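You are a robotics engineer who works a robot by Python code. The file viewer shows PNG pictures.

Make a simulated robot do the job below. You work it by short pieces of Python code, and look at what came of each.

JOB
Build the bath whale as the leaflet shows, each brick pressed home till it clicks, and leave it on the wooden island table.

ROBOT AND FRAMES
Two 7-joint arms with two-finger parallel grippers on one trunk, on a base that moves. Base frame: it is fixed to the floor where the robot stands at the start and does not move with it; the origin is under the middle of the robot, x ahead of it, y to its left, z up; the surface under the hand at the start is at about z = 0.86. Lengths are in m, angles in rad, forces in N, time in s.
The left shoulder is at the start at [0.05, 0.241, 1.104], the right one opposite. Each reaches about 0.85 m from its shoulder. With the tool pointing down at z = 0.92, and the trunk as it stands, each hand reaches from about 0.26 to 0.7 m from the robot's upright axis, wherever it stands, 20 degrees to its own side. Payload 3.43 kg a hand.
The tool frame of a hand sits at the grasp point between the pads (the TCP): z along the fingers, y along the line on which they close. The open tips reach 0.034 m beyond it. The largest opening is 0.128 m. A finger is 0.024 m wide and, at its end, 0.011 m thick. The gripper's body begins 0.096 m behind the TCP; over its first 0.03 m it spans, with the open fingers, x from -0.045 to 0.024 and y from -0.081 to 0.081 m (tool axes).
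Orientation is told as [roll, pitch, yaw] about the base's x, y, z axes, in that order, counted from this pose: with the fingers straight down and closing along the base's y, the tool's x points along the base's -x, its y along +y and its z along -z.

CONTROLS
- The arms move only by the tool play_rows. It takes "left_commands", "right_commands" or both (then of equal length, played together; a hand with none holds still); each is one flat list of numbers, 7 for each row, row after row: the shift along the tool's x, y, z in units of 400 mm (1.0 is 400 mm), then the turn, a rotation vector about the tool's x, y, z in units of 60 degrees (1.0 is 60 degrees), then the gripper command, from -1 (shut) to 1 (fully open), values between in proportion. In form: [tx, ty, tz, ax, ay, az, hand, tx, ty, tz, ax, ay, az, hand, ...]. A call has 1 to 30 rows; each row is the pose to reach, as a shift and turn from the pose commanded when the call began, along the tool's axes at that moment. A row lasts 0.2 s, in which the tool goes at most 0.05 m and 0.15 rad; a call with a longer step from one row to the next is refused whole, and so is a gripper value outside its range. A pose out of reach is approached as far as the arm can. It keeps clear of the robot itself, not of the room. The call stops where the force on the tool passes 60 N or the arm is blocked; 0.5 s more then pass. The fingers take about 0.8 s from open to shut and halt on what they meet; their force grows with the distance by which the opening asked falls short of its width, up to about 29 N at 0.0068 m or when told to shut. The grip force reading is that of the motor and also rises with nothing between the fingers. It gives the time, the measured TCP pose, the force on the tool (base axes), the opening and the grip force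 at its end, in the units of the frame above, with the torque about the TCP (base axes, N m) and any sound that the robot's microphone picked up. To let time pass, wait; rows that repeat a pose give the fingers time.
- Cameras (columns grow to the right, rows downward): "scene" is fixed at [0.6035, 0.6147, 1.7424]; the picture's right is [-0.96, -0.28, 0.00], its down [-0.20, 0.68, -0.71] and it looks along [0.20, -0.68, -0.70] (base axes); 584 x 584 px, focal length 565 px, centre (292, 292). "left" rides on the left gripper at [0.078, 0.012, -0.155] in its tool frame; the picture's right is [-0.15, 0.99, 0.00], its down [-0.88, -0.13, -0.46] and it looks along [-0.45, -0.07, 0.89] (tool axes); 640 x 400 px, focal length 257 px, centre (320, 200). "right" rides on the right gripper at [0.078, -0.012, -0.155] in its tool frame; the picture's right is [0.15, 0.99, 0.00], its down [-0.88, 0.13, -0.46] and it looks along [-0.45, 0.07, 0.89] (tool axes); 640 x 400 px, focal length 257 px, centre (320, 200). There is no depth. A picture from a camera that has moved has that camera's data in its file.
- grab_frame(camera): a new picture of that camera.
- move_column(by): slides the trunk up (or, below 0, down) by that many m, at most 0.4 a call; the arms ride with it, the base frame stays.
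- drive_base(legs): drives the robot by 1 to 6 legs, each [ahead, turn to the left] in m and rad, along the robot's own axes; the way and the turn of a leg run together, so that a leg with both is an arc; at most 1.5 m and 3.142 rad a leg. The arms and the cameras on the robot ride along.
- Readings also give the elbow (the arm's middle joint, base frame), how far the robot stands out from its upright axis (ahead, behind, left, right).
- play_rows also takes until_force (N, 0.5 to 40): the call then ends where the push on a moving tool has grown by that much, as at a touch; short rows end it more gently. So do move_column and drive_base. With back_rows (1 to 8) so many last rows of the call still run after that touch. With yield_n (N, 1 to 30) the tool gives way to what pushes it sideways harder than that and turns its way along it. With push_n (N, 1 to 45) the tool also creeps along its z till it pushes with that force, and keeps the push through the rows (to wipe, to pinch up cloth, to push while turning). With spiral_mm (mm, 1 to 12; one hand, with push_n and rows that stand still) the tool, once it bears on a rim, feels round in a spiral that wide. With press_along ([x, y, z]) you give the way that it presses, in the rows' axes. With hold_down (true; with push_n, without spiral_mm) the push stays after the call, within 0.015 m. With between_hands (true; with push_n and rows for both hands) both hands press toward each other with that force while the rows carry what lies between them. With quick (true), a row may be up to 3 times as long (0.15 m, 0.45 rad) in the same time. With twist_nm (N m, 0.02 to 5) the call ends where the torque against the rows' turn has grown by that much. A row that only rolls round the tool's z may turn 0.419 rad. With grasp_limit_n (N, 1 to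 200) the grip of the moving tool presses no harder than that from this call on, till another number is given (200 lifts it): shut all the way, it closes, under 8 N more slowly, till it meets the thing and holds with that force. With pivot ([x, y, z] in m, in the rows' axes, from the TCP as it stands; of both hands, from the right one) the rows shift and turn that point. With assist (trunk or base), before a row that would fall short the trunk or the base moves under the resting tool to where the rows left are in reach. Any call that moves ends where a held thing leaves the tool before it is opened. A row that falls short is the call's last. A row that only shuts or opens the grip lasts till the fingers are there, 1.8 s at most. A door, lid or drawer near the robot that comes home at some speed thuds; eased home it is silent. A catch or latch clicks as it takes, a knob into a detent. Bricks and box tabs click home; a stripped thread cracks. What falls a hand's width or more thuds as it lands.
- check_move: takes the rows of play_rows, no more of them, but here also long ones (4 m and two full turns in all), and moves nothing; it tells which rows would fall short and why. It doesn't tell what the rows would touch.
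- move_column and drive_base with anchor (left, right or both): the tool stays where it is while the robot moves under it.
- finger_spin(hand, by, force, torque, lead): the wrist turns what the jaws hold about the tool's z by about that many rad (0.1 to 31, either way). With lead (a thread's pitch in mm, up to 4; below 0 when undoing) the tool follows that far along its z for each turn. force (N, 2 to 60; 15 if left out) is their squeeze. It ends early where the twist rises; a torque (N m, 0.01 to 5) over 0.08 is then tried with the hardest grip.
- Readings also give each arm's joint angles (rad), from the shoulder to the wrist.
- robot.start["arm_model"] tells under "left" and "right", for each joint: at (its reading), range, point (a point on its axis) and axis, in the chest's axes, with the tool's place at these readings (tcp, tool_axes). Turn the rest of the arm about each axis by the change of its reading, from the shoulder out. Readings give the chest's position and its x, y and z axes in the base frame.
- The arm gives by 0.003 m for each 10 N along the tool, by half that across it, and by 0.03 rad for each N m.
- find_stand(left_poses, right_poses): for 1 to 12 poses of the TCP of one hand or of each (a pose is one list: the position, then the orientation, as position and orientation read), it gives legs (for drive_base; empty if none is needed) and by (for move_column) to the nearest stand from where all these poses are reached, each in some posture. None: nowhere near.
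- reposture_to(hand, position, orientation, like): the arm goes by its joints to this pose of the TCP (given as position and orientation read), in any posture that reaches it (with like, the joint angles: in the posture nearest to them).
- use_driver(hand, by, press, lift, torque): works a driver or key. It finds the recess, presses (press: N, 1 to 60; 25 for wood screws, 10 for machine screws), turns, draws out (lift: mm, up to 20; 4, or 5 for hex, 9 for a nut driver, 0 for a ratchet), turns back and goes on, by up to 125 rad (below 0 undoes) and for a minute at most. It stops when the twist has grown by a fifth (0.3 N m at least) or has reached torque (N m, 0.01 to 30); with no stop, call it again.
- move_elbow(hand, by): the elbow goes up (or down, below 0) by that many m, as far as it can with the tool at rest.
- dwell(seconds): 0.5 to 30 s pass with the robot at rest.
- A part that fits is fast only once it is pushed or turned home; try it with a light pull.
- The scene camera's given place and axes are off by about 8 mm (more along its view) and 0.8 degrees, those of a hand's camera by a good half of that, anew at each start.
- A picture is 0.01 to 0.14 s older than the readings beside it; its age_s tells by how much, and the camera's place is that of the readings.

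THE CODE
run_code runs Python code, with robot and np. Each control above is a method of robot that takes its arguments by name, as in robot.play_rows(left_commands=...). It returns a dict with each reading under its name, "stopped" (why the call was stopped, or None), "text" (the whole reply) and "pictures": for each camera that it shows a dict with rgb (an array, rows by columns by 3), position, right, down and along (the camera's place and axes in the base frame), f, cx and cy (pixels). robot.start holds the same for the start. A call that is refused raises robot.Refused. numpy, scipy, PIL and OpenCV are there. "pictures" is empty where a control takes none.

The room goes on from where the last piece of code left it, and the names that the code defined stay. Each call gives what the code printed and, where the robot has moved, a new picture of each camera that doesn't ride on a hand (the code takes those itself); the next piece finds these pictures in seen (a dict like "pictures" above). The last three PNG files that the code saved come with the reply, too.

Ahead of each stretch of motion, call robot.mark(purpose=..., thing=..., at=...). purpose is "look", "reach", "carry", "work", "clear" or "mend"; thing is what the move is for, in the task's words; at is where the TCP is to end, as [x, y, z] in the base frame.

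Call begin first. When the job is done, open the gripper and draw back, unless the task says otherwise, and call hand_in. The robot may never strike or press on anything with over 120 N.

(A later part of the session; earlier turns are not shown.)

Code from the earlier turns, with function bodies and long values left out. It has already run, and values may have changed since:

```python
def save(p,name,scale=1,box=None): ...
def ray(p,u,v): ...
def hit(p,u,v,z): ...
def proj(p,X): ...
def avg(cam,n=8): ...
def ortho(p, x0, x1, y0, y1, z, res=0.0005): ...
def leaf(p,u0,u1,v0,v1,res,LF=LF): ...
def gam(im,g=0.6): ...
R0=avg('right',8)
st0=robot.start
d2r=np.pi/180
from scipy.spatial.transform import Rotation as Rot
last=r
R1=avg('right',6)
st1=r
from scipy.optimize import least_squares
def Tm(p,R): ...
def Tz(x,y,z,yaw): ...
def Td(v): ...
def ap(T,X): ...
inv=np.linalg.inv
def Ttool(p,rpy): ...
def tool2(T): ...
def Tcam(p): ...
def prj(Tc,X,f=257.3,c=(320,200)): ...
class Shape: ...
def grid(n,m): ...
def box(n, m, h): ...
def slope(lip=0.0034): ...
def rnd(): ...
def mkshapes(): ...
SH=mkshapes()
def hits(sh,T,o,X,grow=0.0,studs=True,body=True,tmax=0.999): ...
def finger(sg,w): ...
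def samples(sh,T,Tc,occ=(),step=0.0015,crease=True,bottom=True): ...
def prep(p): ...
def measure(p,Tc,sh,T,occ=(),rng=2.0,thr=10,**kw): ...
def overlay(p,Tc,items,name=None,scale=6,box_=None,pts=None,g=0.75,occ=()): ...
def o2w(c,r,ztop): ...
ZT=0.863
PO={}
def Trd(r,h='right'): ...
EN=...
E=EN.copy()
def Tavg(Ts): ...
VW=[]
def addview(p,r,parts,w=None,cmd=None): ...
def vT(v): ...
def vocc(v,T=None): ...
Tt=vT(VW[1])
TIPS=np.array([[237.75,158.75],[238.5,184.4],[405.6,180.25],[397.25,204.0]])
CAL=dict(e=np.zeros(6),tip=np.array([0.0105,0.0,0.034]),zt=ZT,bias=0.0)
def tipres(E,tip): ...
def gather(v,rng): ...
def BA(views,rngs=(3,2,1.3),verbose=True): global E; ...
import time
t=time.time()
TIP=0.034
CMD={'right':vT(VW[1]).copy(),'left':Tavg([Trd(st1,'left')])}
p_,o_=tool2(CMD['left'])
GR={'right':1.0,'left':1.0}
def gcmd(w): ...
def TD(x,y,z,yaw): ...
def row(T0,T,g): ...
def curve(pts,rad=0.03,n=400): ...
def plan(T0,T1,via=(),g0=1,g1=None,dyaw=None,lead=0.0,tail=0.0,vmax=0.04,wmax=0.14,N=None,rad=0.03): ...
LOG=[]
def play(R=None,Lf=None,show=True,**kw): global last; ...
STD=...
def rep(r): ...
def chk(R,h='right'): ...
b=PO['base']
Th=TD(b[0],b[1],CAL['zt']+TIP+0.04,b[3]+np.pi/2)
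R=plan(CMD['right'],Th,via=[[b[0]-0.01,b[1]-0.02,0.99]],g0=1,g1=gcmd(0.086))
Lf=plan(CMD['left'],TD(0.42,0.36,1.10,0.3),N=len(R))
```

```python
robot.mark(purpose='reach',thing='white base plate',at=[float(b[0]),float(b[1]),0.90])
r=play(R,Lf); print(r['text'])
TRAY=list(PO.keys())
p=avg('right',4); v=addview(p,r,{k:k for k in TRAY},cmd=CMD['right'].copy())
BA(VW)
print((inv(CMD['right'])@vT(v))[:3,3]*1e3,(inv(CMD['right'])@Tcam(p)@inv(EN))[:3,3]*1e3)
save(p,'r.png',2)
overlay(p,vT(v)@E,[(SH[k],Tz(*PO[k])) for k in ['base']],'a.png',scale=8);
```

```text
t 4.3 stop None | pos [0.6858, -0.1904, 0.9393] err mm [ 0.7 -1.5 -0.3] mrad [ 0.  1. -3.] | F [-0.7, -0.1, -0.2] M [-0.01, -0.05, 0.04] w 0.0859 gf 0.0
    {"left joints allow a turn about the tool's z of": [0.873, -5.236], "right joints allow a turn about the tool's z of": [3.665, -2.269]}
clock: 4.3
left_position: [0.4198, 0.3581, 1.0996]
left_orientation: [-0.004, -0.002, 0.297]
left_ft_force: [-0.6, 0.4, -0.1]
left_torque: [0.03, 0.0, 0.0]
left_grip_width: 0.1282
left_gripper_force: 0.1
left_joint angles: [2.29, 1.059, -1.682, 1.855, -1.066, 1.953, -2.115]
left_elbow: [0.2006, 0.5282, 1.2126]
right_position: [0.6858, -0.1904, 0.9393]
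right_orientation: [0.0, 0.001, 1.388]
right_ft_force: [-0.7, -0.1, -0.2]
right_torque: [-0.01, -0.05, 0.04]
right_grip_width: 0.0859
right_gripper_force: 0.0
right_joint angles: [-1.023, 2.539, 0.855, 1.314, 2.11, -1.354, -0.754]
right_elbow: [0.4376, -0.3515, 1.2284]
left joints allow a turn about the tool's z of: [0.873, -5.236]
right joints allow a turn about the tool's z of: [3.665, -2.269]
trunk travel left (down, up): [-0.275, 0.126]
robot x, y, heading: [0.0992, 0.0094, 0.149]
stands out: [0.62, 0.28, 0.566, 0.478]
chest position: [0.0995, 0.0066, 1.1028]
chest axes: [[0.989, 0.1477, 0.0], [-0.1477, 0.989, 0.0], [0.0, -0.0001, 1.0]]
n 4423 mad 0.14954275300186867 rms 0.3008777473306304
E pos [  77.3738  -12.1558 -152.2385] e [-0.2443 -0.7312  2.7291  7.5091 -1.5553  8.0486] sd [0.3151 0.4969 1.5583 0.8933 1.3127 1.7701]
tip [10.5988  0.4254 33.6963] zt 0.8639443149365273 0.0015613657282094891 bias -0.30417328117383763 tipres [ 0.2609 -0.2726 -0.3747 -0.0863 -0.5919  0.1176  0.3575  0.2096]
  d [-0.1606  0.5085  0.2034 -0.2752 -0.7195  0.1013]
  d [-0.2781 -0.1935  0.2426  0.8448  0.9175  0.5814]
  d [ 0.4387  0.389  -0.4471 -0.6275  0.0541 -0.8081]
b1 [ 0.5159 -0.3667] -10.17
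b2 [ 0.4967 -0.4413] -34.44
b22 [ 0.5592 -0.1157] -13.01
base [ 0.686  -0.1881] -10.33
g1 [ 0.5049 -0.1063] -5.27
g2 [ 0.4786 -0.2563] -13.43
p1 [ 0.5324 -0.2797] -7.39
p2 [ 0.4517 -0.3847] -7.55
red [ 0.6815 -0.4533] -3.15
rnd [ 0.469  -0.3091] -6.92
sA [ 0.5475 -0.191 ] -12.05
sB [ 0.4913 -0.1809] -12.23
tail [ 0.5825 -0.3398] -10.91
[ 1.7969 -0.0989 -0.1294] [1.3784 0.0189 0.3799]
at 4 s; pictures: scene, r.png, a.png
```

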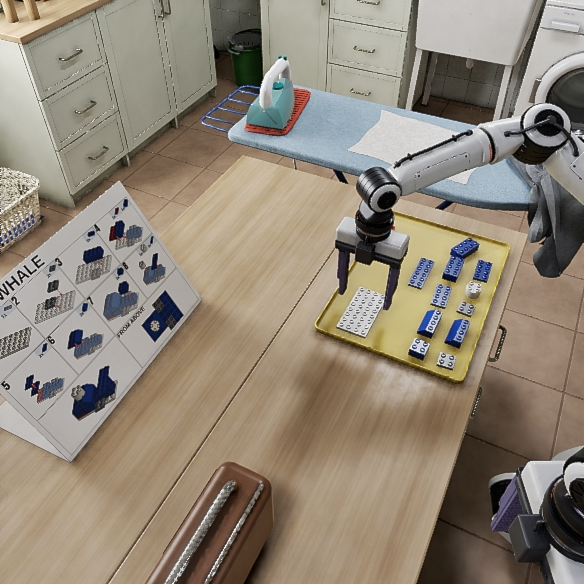

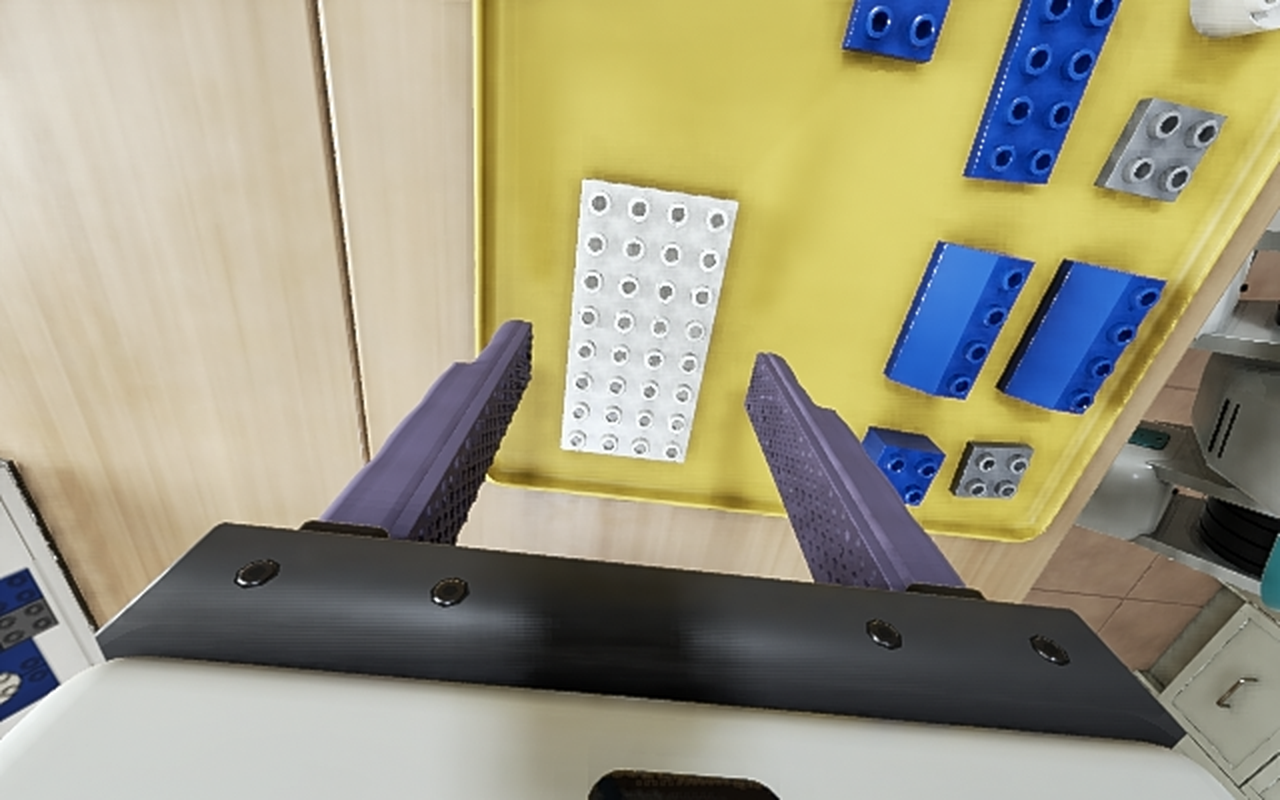

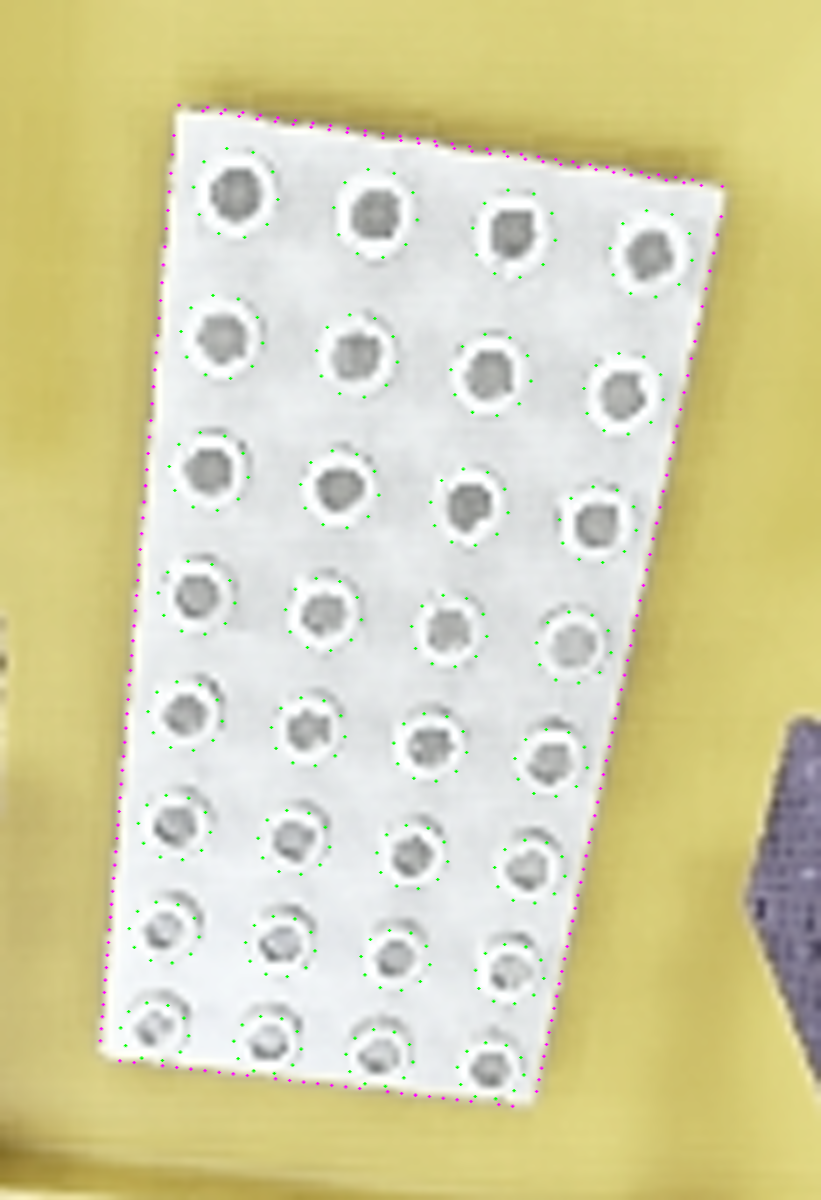

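```python
overlay(p,vT(v)@E,[(SH[k],Tz(*PO[k])) for k in ['g1','b22']],'a.png',scale=14);
overlay(p,vT(v)@E,[(SH[k],Tz(*PO[k])) for k in ['g2','p1']],'b.png',scale=10);
save(gam(p['rgb'],0.75),'c.png',12,(470,10,620,110))
```

```text
at 4 s; pictures: a.png, b.png, c.png
```

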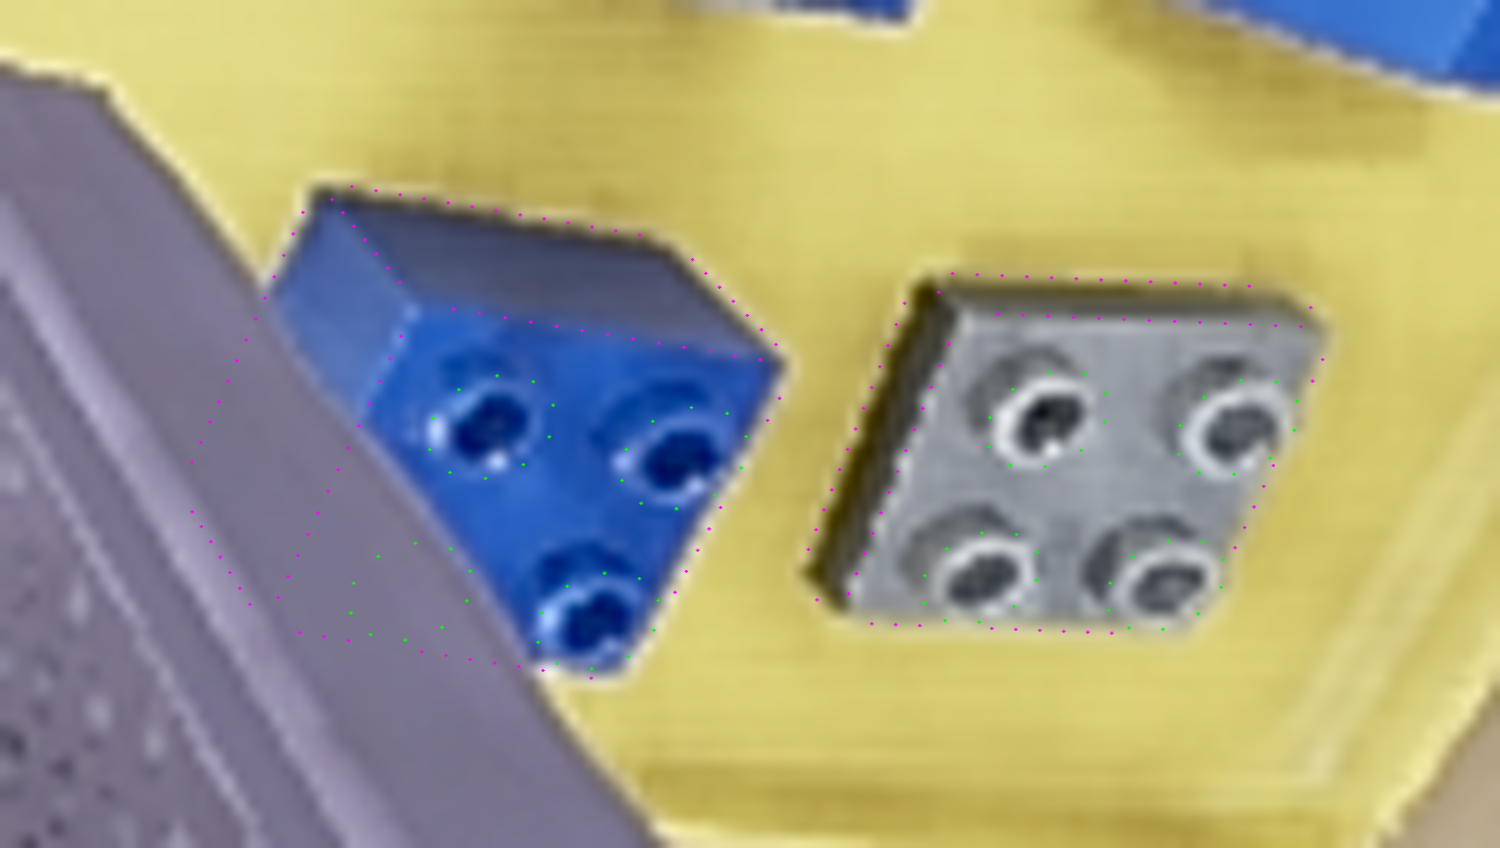

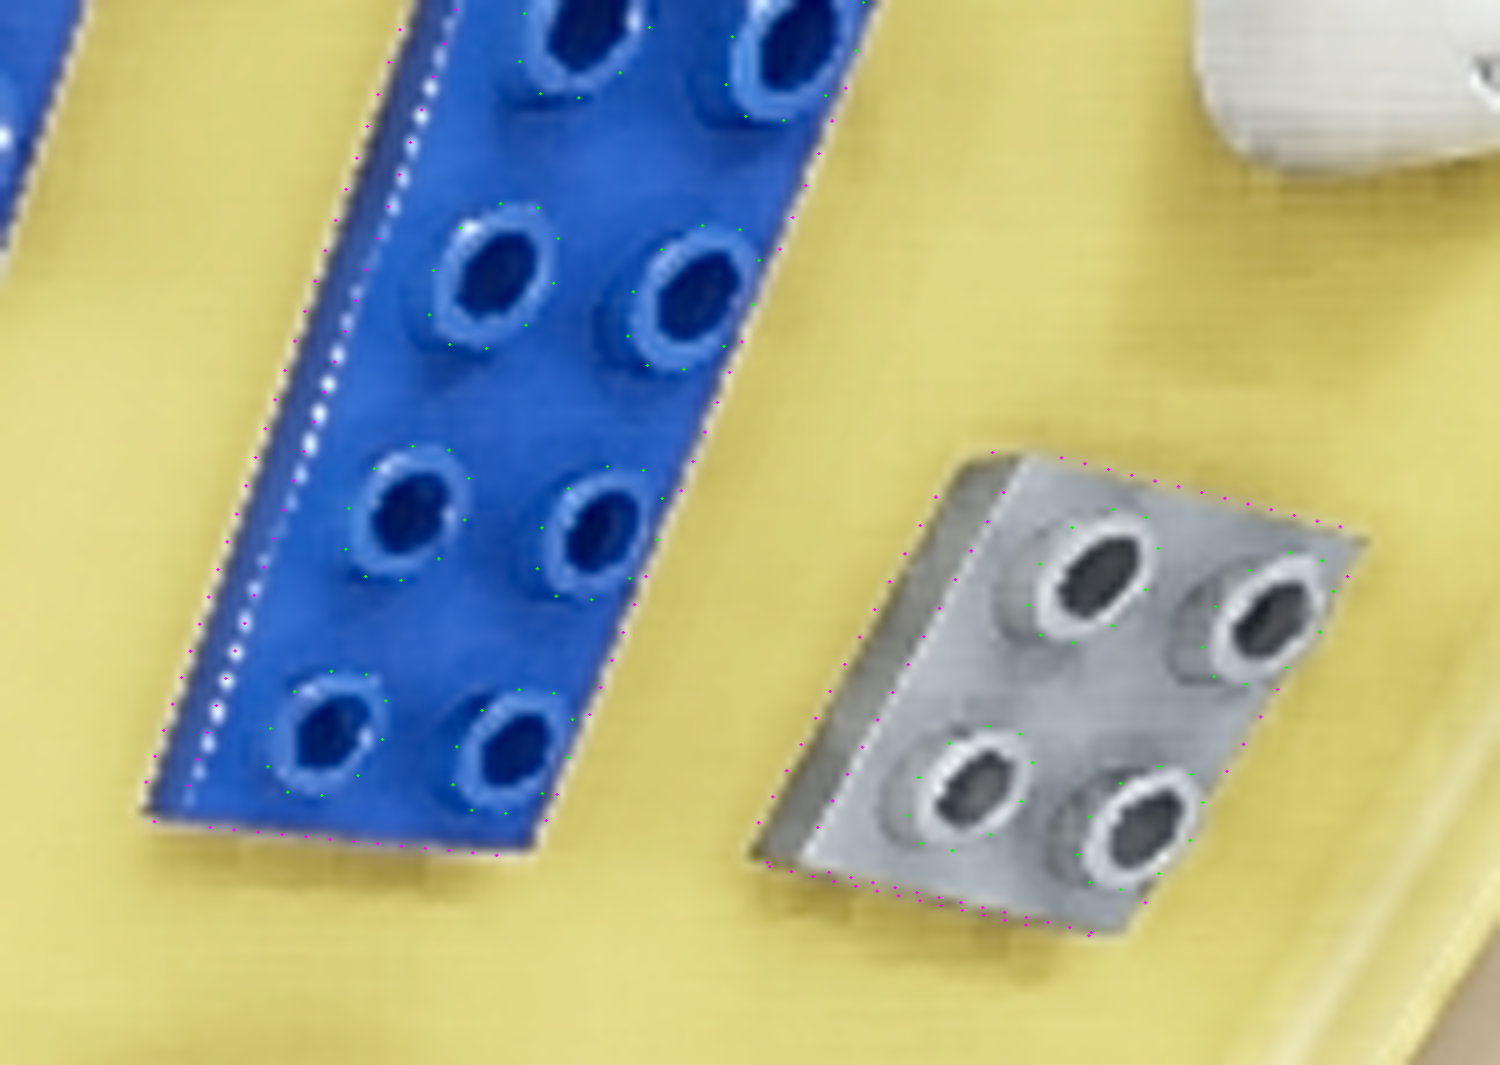

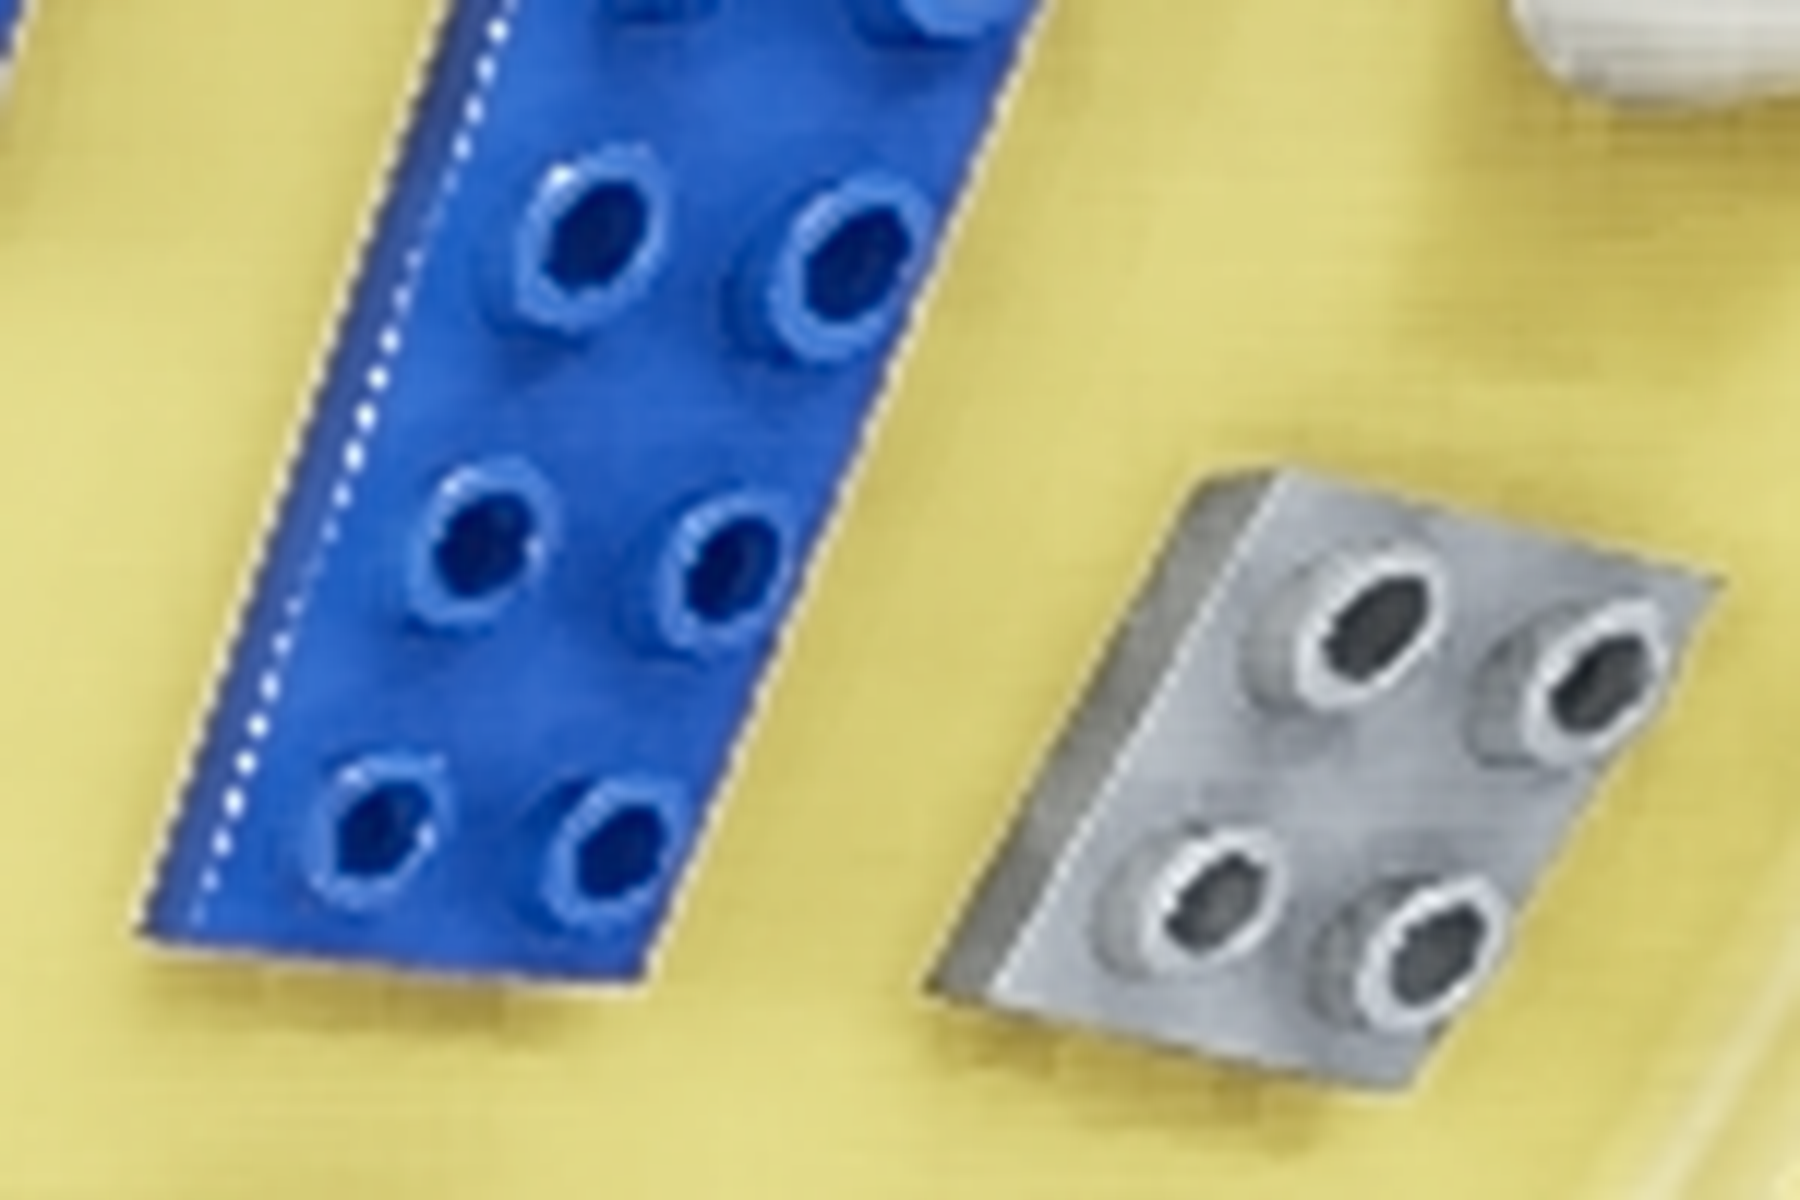

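```python
HS=0.0045
def resync(T):
    p,_=tool2(T); _,o=tool2(CMD['right']); CMD['right']=Ttool(p,o)
resync(vT(v))
b=PO['base']; g=GR['right']; yw=b[3]+np.pi/2
z0=CAL['zt']+TIP
play(plan(CMD['right'],TD(b[0],b[1],z0+0.003,yw),g0=g,vmax=0.02))
r=play([(TD(b[0],b[1],z0+0.003-0.0005*(i+1),yw),g) for i in range(14)],until_force=3)
print(r['text'])
p=avg('right',4); print(Tcam(p)@inv(EN))
```

```text
t 5.3 stop None | pos [0.6865, -0.1866, 0.9087] err mm [0.5 1.5 7.8] mrad [ 3. -1. -1.] | F [0.2, -2.2, 15.1] M [0.01, 0.68, 0.06] w 0.0859 gf 0.0
    {"right joints allow a turn about the tool's z of": [3.665, -2.269]}
t 6.7 stop stopped in row 5 (right hand): the force on the tool changed by as much as was asked; the commanded pose now lies on the row's line, as far along as the tool got | pos [0.6866, -0.1861, 0.9084] err mm [ 0.6  2.  14.5] mrad [11.  4.  0.] | F [-0.2, -0.3, 2.6] M [-0.01, 0.14, 0.07] w 0.0858 gf 0.3
    {"right joints allow a turn about the tool's z of": [3.665, -2.269], 'stopped in row 5 (right hand)': "the force on the tool changed by as much as was asked; the commanded pose now lies on the row's line, as far along as the tool got"}
clock: 6.7
left_position: [0.4196, 0.3592, 1.0997]
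left_orientation: [-0.002, -0.002, 0.297]
left_ft_force: [-0.4, -0.2, 0.1]
left_torque: [0.03, 0.0, -0.01]
left_grip_width: 0.1282
left_gripper_force: 0.0
left_joint angles: [2.292, 1.056, -1.682, 1.854, -1.065, 1.953, -2.114]
left_elbow: [0.2037, 0.5322, 1.2145]
right_position: [0.6866, -0.1861, 0.9084]
right_orientation: [0.011, 0.004, 1.391]
right_ft_force: [-0.2, -0.3, 2.6]
right_torque: [-0.01, 0.14, 0.07]
right_grip_width: 0.0858
right_gripper_force: 0.3
right_joint angles: [-1.082, 2.552, 0.846, 1.306, 2.1, -1.302, -0.752]
right_elbow: [0.4467, -0.3465, 1.2148]
right joints allow a turn about the tool's z of: [3.665, -2.269]
trunk travel left (down, up): [-0.275, 0.126]
robot x, y, heading: [0.0991, 0.0094, 0.149]
stands out: [0.624, 0.28, 0.566, 0.475]
chest position: [0.099, 0.0073, 1.1034]
chest axes: [[0.989, 0.1478, 0.0003], [-0.1478, 0.989, -0.0001], [-0.0003, 0.0001, 1.0]]
stopped in row 5 (right hand): the force on the tool changed by as much as was asked; the commanded pose now lies on the row's line, as far along as the tool got
[[-0.1773 -0.9841 -0.0104  0.6868]
 [-0.9842  0.1773 -0.0003 -0.1872]
 [ 0.0021  0.0101 -0.9999  0.9072]
 [ 0.      0.      0.      1.    ]]
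at 7 s; pictures: scene
```

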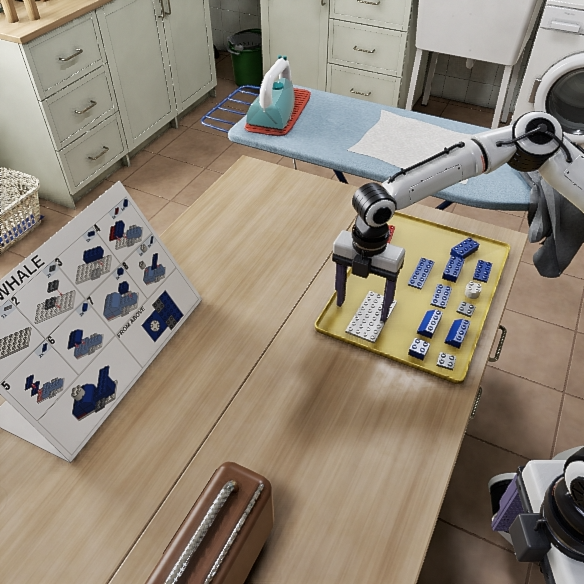

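```python
save(p,'r.png',2)
S=avg('scene',4); save(S,'s.png',8,(310,230,430,370))
```

```text
at 7 s; pictures: r.png, s.png
```

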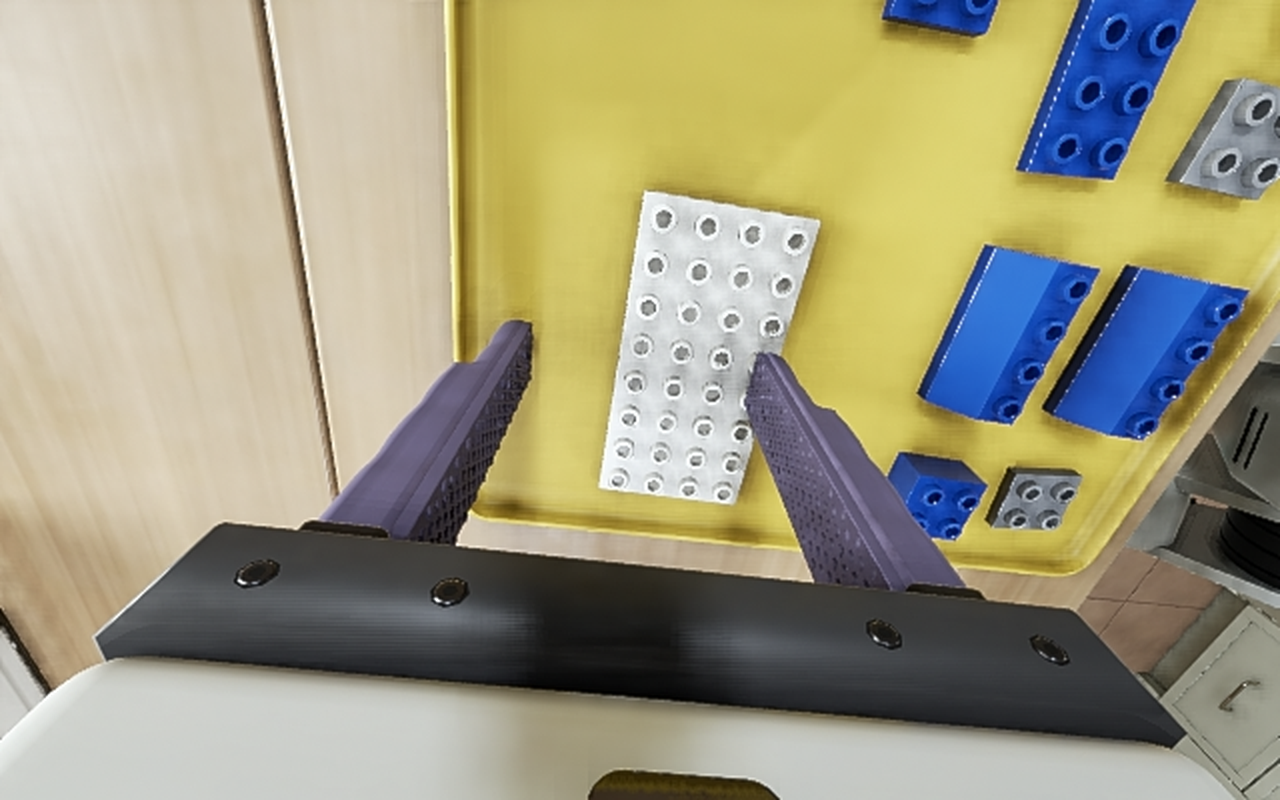

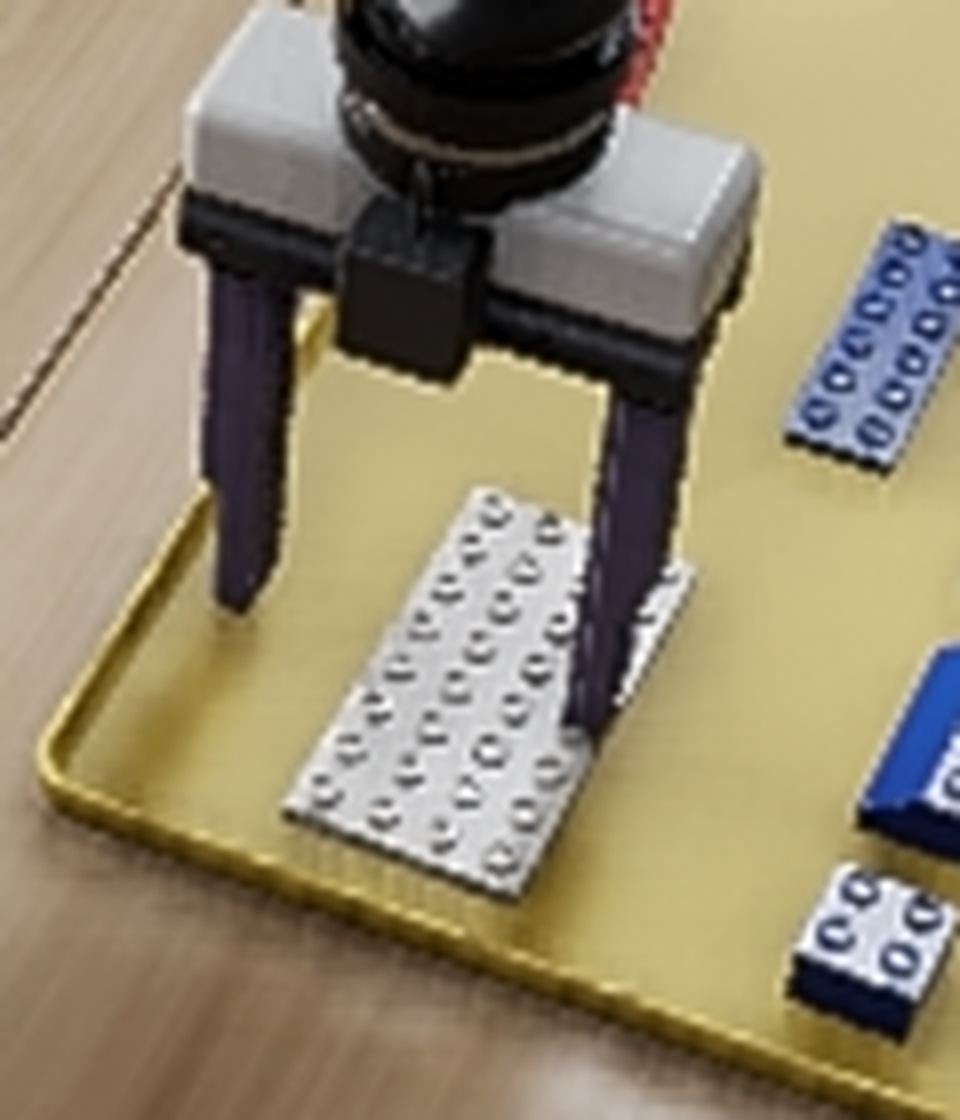

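```python
Tsave=CMD['right'].copy()
p0,_=tool2(vT(v)); T0=Ttool(p0,tool2(LOG[0][0])[1])
print(T0, b, yw, z0)
for T,g_ in plan(T0,TD(b[0],b[1],z0+0.003,yw),g0=g,vmax=0.02): print(np.array(row(T0,T,g_)),tool2(T))
print(LOG[1][1]['text'])
PO['base2']=PO['base']+[-0.0205,0.004,0,0]
v2=addview(p,last,{**{k:k for k in TRAY if k!='base'},'base2':'base'})
BA(VW,rngs=(4,2.5,1.3))
overlay(p,vT(v2)@E,[(SH['base'],Tz(*PO['base2']))],'a.png',scale=6);
print(tool2(vT(v2)))
```

```text
[[-0.1786 -0.9839  0.      0.6848]
 [-0.9839  0.1786  0.     -0.1907]
 [ 0.      0.     -1.      0.9397]
 [ 0.      0.      0.      1.    ]] [ 0.686  -0.1881  0.8639 -0.1802] 1.3905562144004162 0.8979443149365274
[-0.0013 -0.0003  0.0188  0.      0.      0.0001  0.3437] (array([ 0.6851, -0.1902,  0.9322]), array([0.    , 0.    , 1.3911]))
[-0.004  -0.001   0.0565  0.      0.      0.0004  0.3437] (array([ 0.6855, -0.1892,  0.9171]), array([0.    , 0.    , 1.3909]))
[-0.0059 -0.0015  0.0834  0.      0.      0.0006  0.3437] (array([ 0.6858, -0.1885,  0.9063]), array([0.    , 0.    , 1.3907]))
[-0.0068 -0.0018  0.0969  0.      0.      0.0007  0.3437] (array([ 0.686 , -0.1881,  0.9009]), array([0.    , 0.    , 1.3906]))
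clock: 5.3
left_position: [0.4184, 0.3603, 1.1001]
left_orientation: [-0.002, -0.004, 0.297]
left_ft_force: [-0.8, 0.4, -1.4]
left_torque: [-0.02, -0.02, 0.0]
left_grip_width: 0.1282
left_gripper_force: 0.1
left_joint angles: [2.29, 1.058, -1.682, 1.855, -1.066, 1.953, -2.114]
left_elbow: [0.2037, 0.5322, 1.2145]
right_position: [0.6865, -0.1866, 0.9087]
right_orientation: [0.003, -0.001, 1.39]
right_ft_force: [0.2, -2.2, 15.1]
right_torque: [0.01, 0.68, 0.06]
right_grip_width: 0.0859
right_gripper_force: 0.0
right_joint angles: [-1.082, 2.548, 0.845, 1.312, 2.093, -1.293, -0.745]
right_elbow: [0.4465, -0.3436, 1.218]
right joints allow a turn about the tool's z of: [3.665, -2.269]
trunk travel left (down, up): [-0.275, 0.126]
robot x, y, heading: [0.0991, 0.0094, 0.149]
stands out: [0.623, 0.28, 0.566, 0.476]
chest position: [0.0982, 0.0084, 1.1036]
chest axes: [[0.989, 0.1476, 0.0014], [-0.1476, 0.989, -0.0004], [-0.0014, 0.0002, 1.0]]
n 5352 mad 0.1517994595927093 rms 0.3117957411619255
E pos [  77.177   -12.3024 -152.0361] e [-0.4179 -0.6696  2.9884  7.8852 -0.704   8.3367] sd [0.2944 0.4905 1.4876 0.8025 1.2226 1.7555]
tip [10.5828  0.3441 33.6816] zt 0.8636925478007008 0.0014901215006715642 bias -0.326086465351931 tipres [ 0.2382 -0.2623 -0.4036 -0.0703 -0.6126  0.1012  0.3413  0.1889]
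  d [-0.2384  0.5672  0.4355 -0.0276 -0.8945  0.0716]
  d [-0.3089 -0.1689  0.4379  1.1293  0.8753  0.8244]
  d [ 0.3791  0.353  -0.2686 -0.4747  0.0621 -0.8172]
  d [ 0.167   0.1288 -0.6051 -0.7605  0.226  -0.1853]
b1 [ 0.516  -0.3665] -10.17
b2 [ 0.4967 -0.4411] -34.46
b22 [ 0.5593 -0.1156] -13.02
base [ 0.686 -0.188] -10.32
base2 [ 0.6641 -0.1834] -11.53
g1 [ 0.505  -0.1063] -5.31
g2 [ 0.4786 -0.2562] -13.55
p1 [ 0.5325 -0.2796] -7.42
p2 [ 0.4517 -0.3845] -7.54
red [ 0.6814 -0.4531] -3.17
rnd [ 0.4691 -0.309 ] -6.97
sA [ 0.5476 -0.1908] -12.1
sB [ 0.4914 -0.1807] -12.3
tail [ 0.5825 -0.3397] -10.93
(array([ 0.6866, -0.1868,  0.9084]), array([0.0113, 0.0033, 1.392 ]))
at 7 s; pictures: a.png
```

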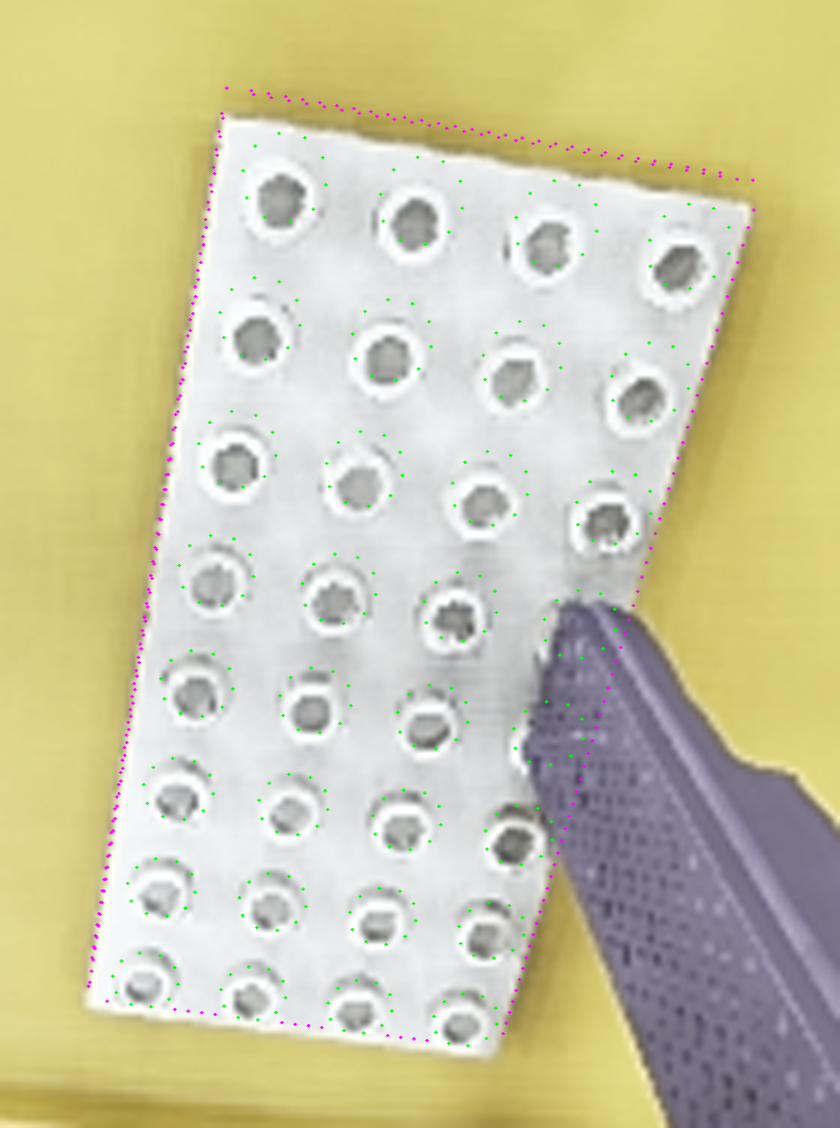

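```python
PO['base2']=PO['base2']+[0.0006,0.003,0,0]
BA(VW,rngs=(2.5,1.3),verbose=False); print(PO['base2'],PO['base2'][3]/d2r,CAL['zt'])
CMD['right']=vT(v2).copy(); p_,o_=tool2(CMD['right']); CMD['right']=Ttool(p_-[0,0,0.0006],[0,0,yw])
b=PO['base2']; yw=b[3]+np.pi/2; z0=CAL['zt']+TIP
robot.mark(purpose='mend',thing='white base plate',at=[float(b[0]),float(b[1]),float(z0+0.001)])
c=CMD['right'][:3,3]
r=play(plan(CMD['right'],TD(b[0],b[1],z0+0.018,yw),via=[[c[0],c[1],z0+0.02]],g0=g,vmax=0.015,rad=0.006,lead=0.004))
p=avg('right',3); v3=addview(p,r,{**{k:k for k in TRAY if k!='base'},'base2':'base'},cmd=CMD['right'].copy())
BA(VW,rngs=(2,1.3),verbose=False); print(PO['base2'],CAL['zt'],tool2(vT(v3)),tool2(CMD['right']))
overlay(p,vT(v3)@E,[(SH['base'],Tz(*PO['base2']))],'a.png',scale=5,box_=(230,70,410,270));
```

```text
[ 0.6647 -0.1808  0.8637 -0.2016] -11.5480411681664 0.8636570583656615
t 8.0 stop None | pos [0.6658, -0.1802, 0.9143] err mm [ 1.1  0.6 -1.4] mrad [-8.  0. -0.] | F [0.6, 0.6, -0.5] M [0.02, -0.02, 0.02] w 0.0858 gf 0.1
    {"right joints allow a turn about the tool's z of": [3.665, -2.269]}
[ 0.6646 -0.1806  0.8638 -0.2016] 0.8638020276711407 (array([ 0.6649, -0.1813,  0.9141]), array([-0.0063,  0.0019,  1.3686])) (array([ 0.6647, -0.1808,  0.9157]), array([0.    , 0.    , 1.3692]))
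at 8 s; pictures: scene, a.png
```

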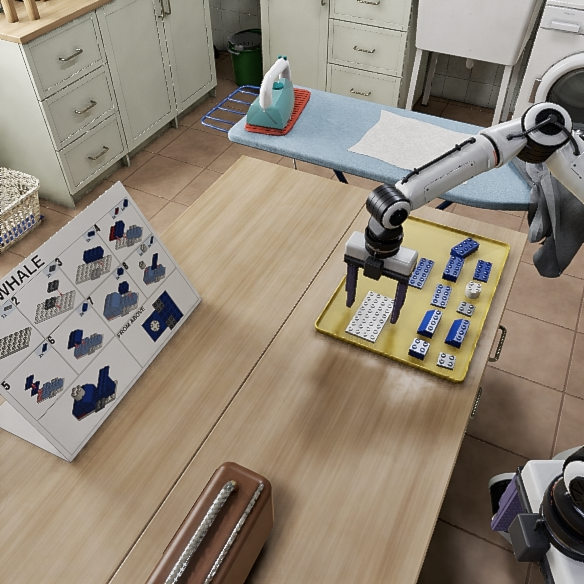

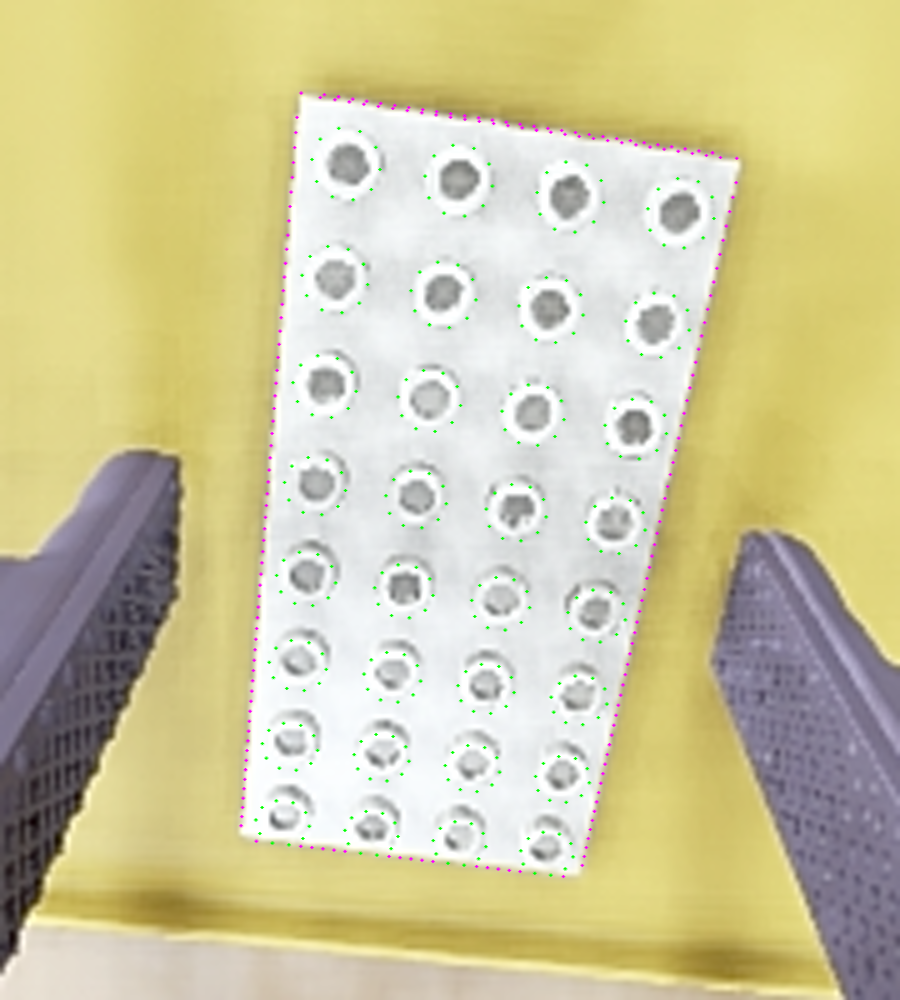

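```python
resync(vT(v3)); b=PO['base2']
robot.mark(purpose='reach',thing='white base plate',at=[float(b[0]),float(b[1]),float(z0+0.001)])
zs=[0.012,0.008,0.005,0.003]+list(np.arange(0.0022,-0.0031,-0.0005))
r=play([(TD(b[0],b[1],z0+z,yw),g) for z in zs],until_force=2.5)
p=avg('right',3); v4=addview(p,r,{**{k:k for k in TRAY if k!='base'},'base2':'base'})
BA(VW,rngs=(2,1.3),verbose=False); print(PO['base2'],CAL['zt'],tool2(vT(v4)),tool2(v4['T0']))
overlay(p,vT(v4)@E,[(SH['base'],Tz(*PO['base2']))],'a.png',scale=5,box_=(230,70,410,270));
```

```text
t 11.2 stop stopped in row 13 (right hand): the force on the tool changed by as much as was asked; the commanded pose now lies on the row's line, as far along as the tool got | pos [0.6643, -0.1788, 0.8982] err mm [-0.3  1.8  3.3] mrad [-3.  1. -1.] | F [-0.5, -0.1, 0.2] M [-0.02, 0.04, 0.0] w 0.0857 gf 0.1
    {"right joints allow a turn about the tool's z of": [3.665, -2.269], 'stopped in row 13 (right hand)': "the force on the tool changed by as much as was asked; the commanded pose now lies on the row's line, as far along as the tool got"}
[ 0.6646 -0.1805  0.8639 -0.2015] 0.8638530184314184 (array([ 0.6637, -0.18  ,  0.8983]), array([-0.0038,  0.0018,  1.3689])) (array([ 0.6639, -0.1793,  0.8977]), array([-0.0037,  0.0017,  1.3685]))
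at 11 s; pictures: scene, a.png
```

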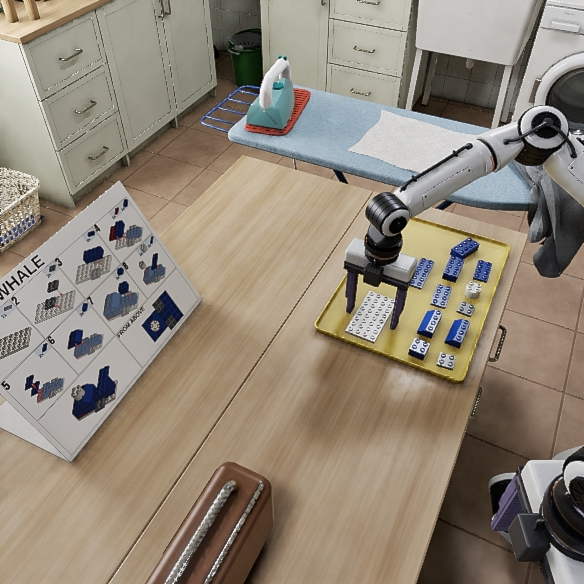

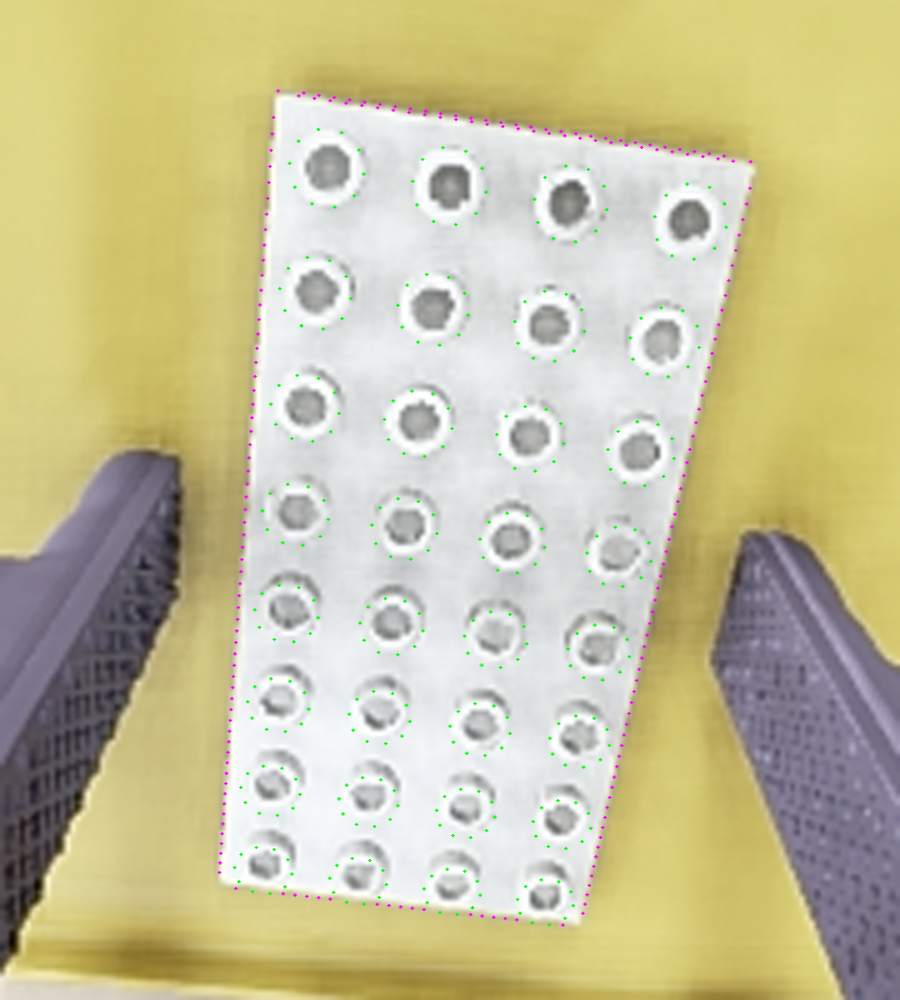

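```python
CAL['zt_touch']=0.8639; ZT=0.8639
resync(vT(v4))
Tg=TD(b[0],b[1],ZT+TIP+0.0009,yw)
r=play([(Tg,g),(Tg,-1)]); 
p=avg('right',3); pg=p; rg=r
save(p,'a.png',5,(230,70,410,270))
```

```text
t 13.0 stop None | pos [0.6655, -0.1805, 0.8983] err mm [ 0.9  0.1 -0.5] mrad [-4.  1. -1.] | F [-0.1, -0.3, -0.5] M [0.01, -0.04, -0.03] w 0.0628 gf 28.8
    {"right joints allow a turn about the tool's z of": [3.665, -2.269]}
at 13 s; pictures: scene, a.png
```

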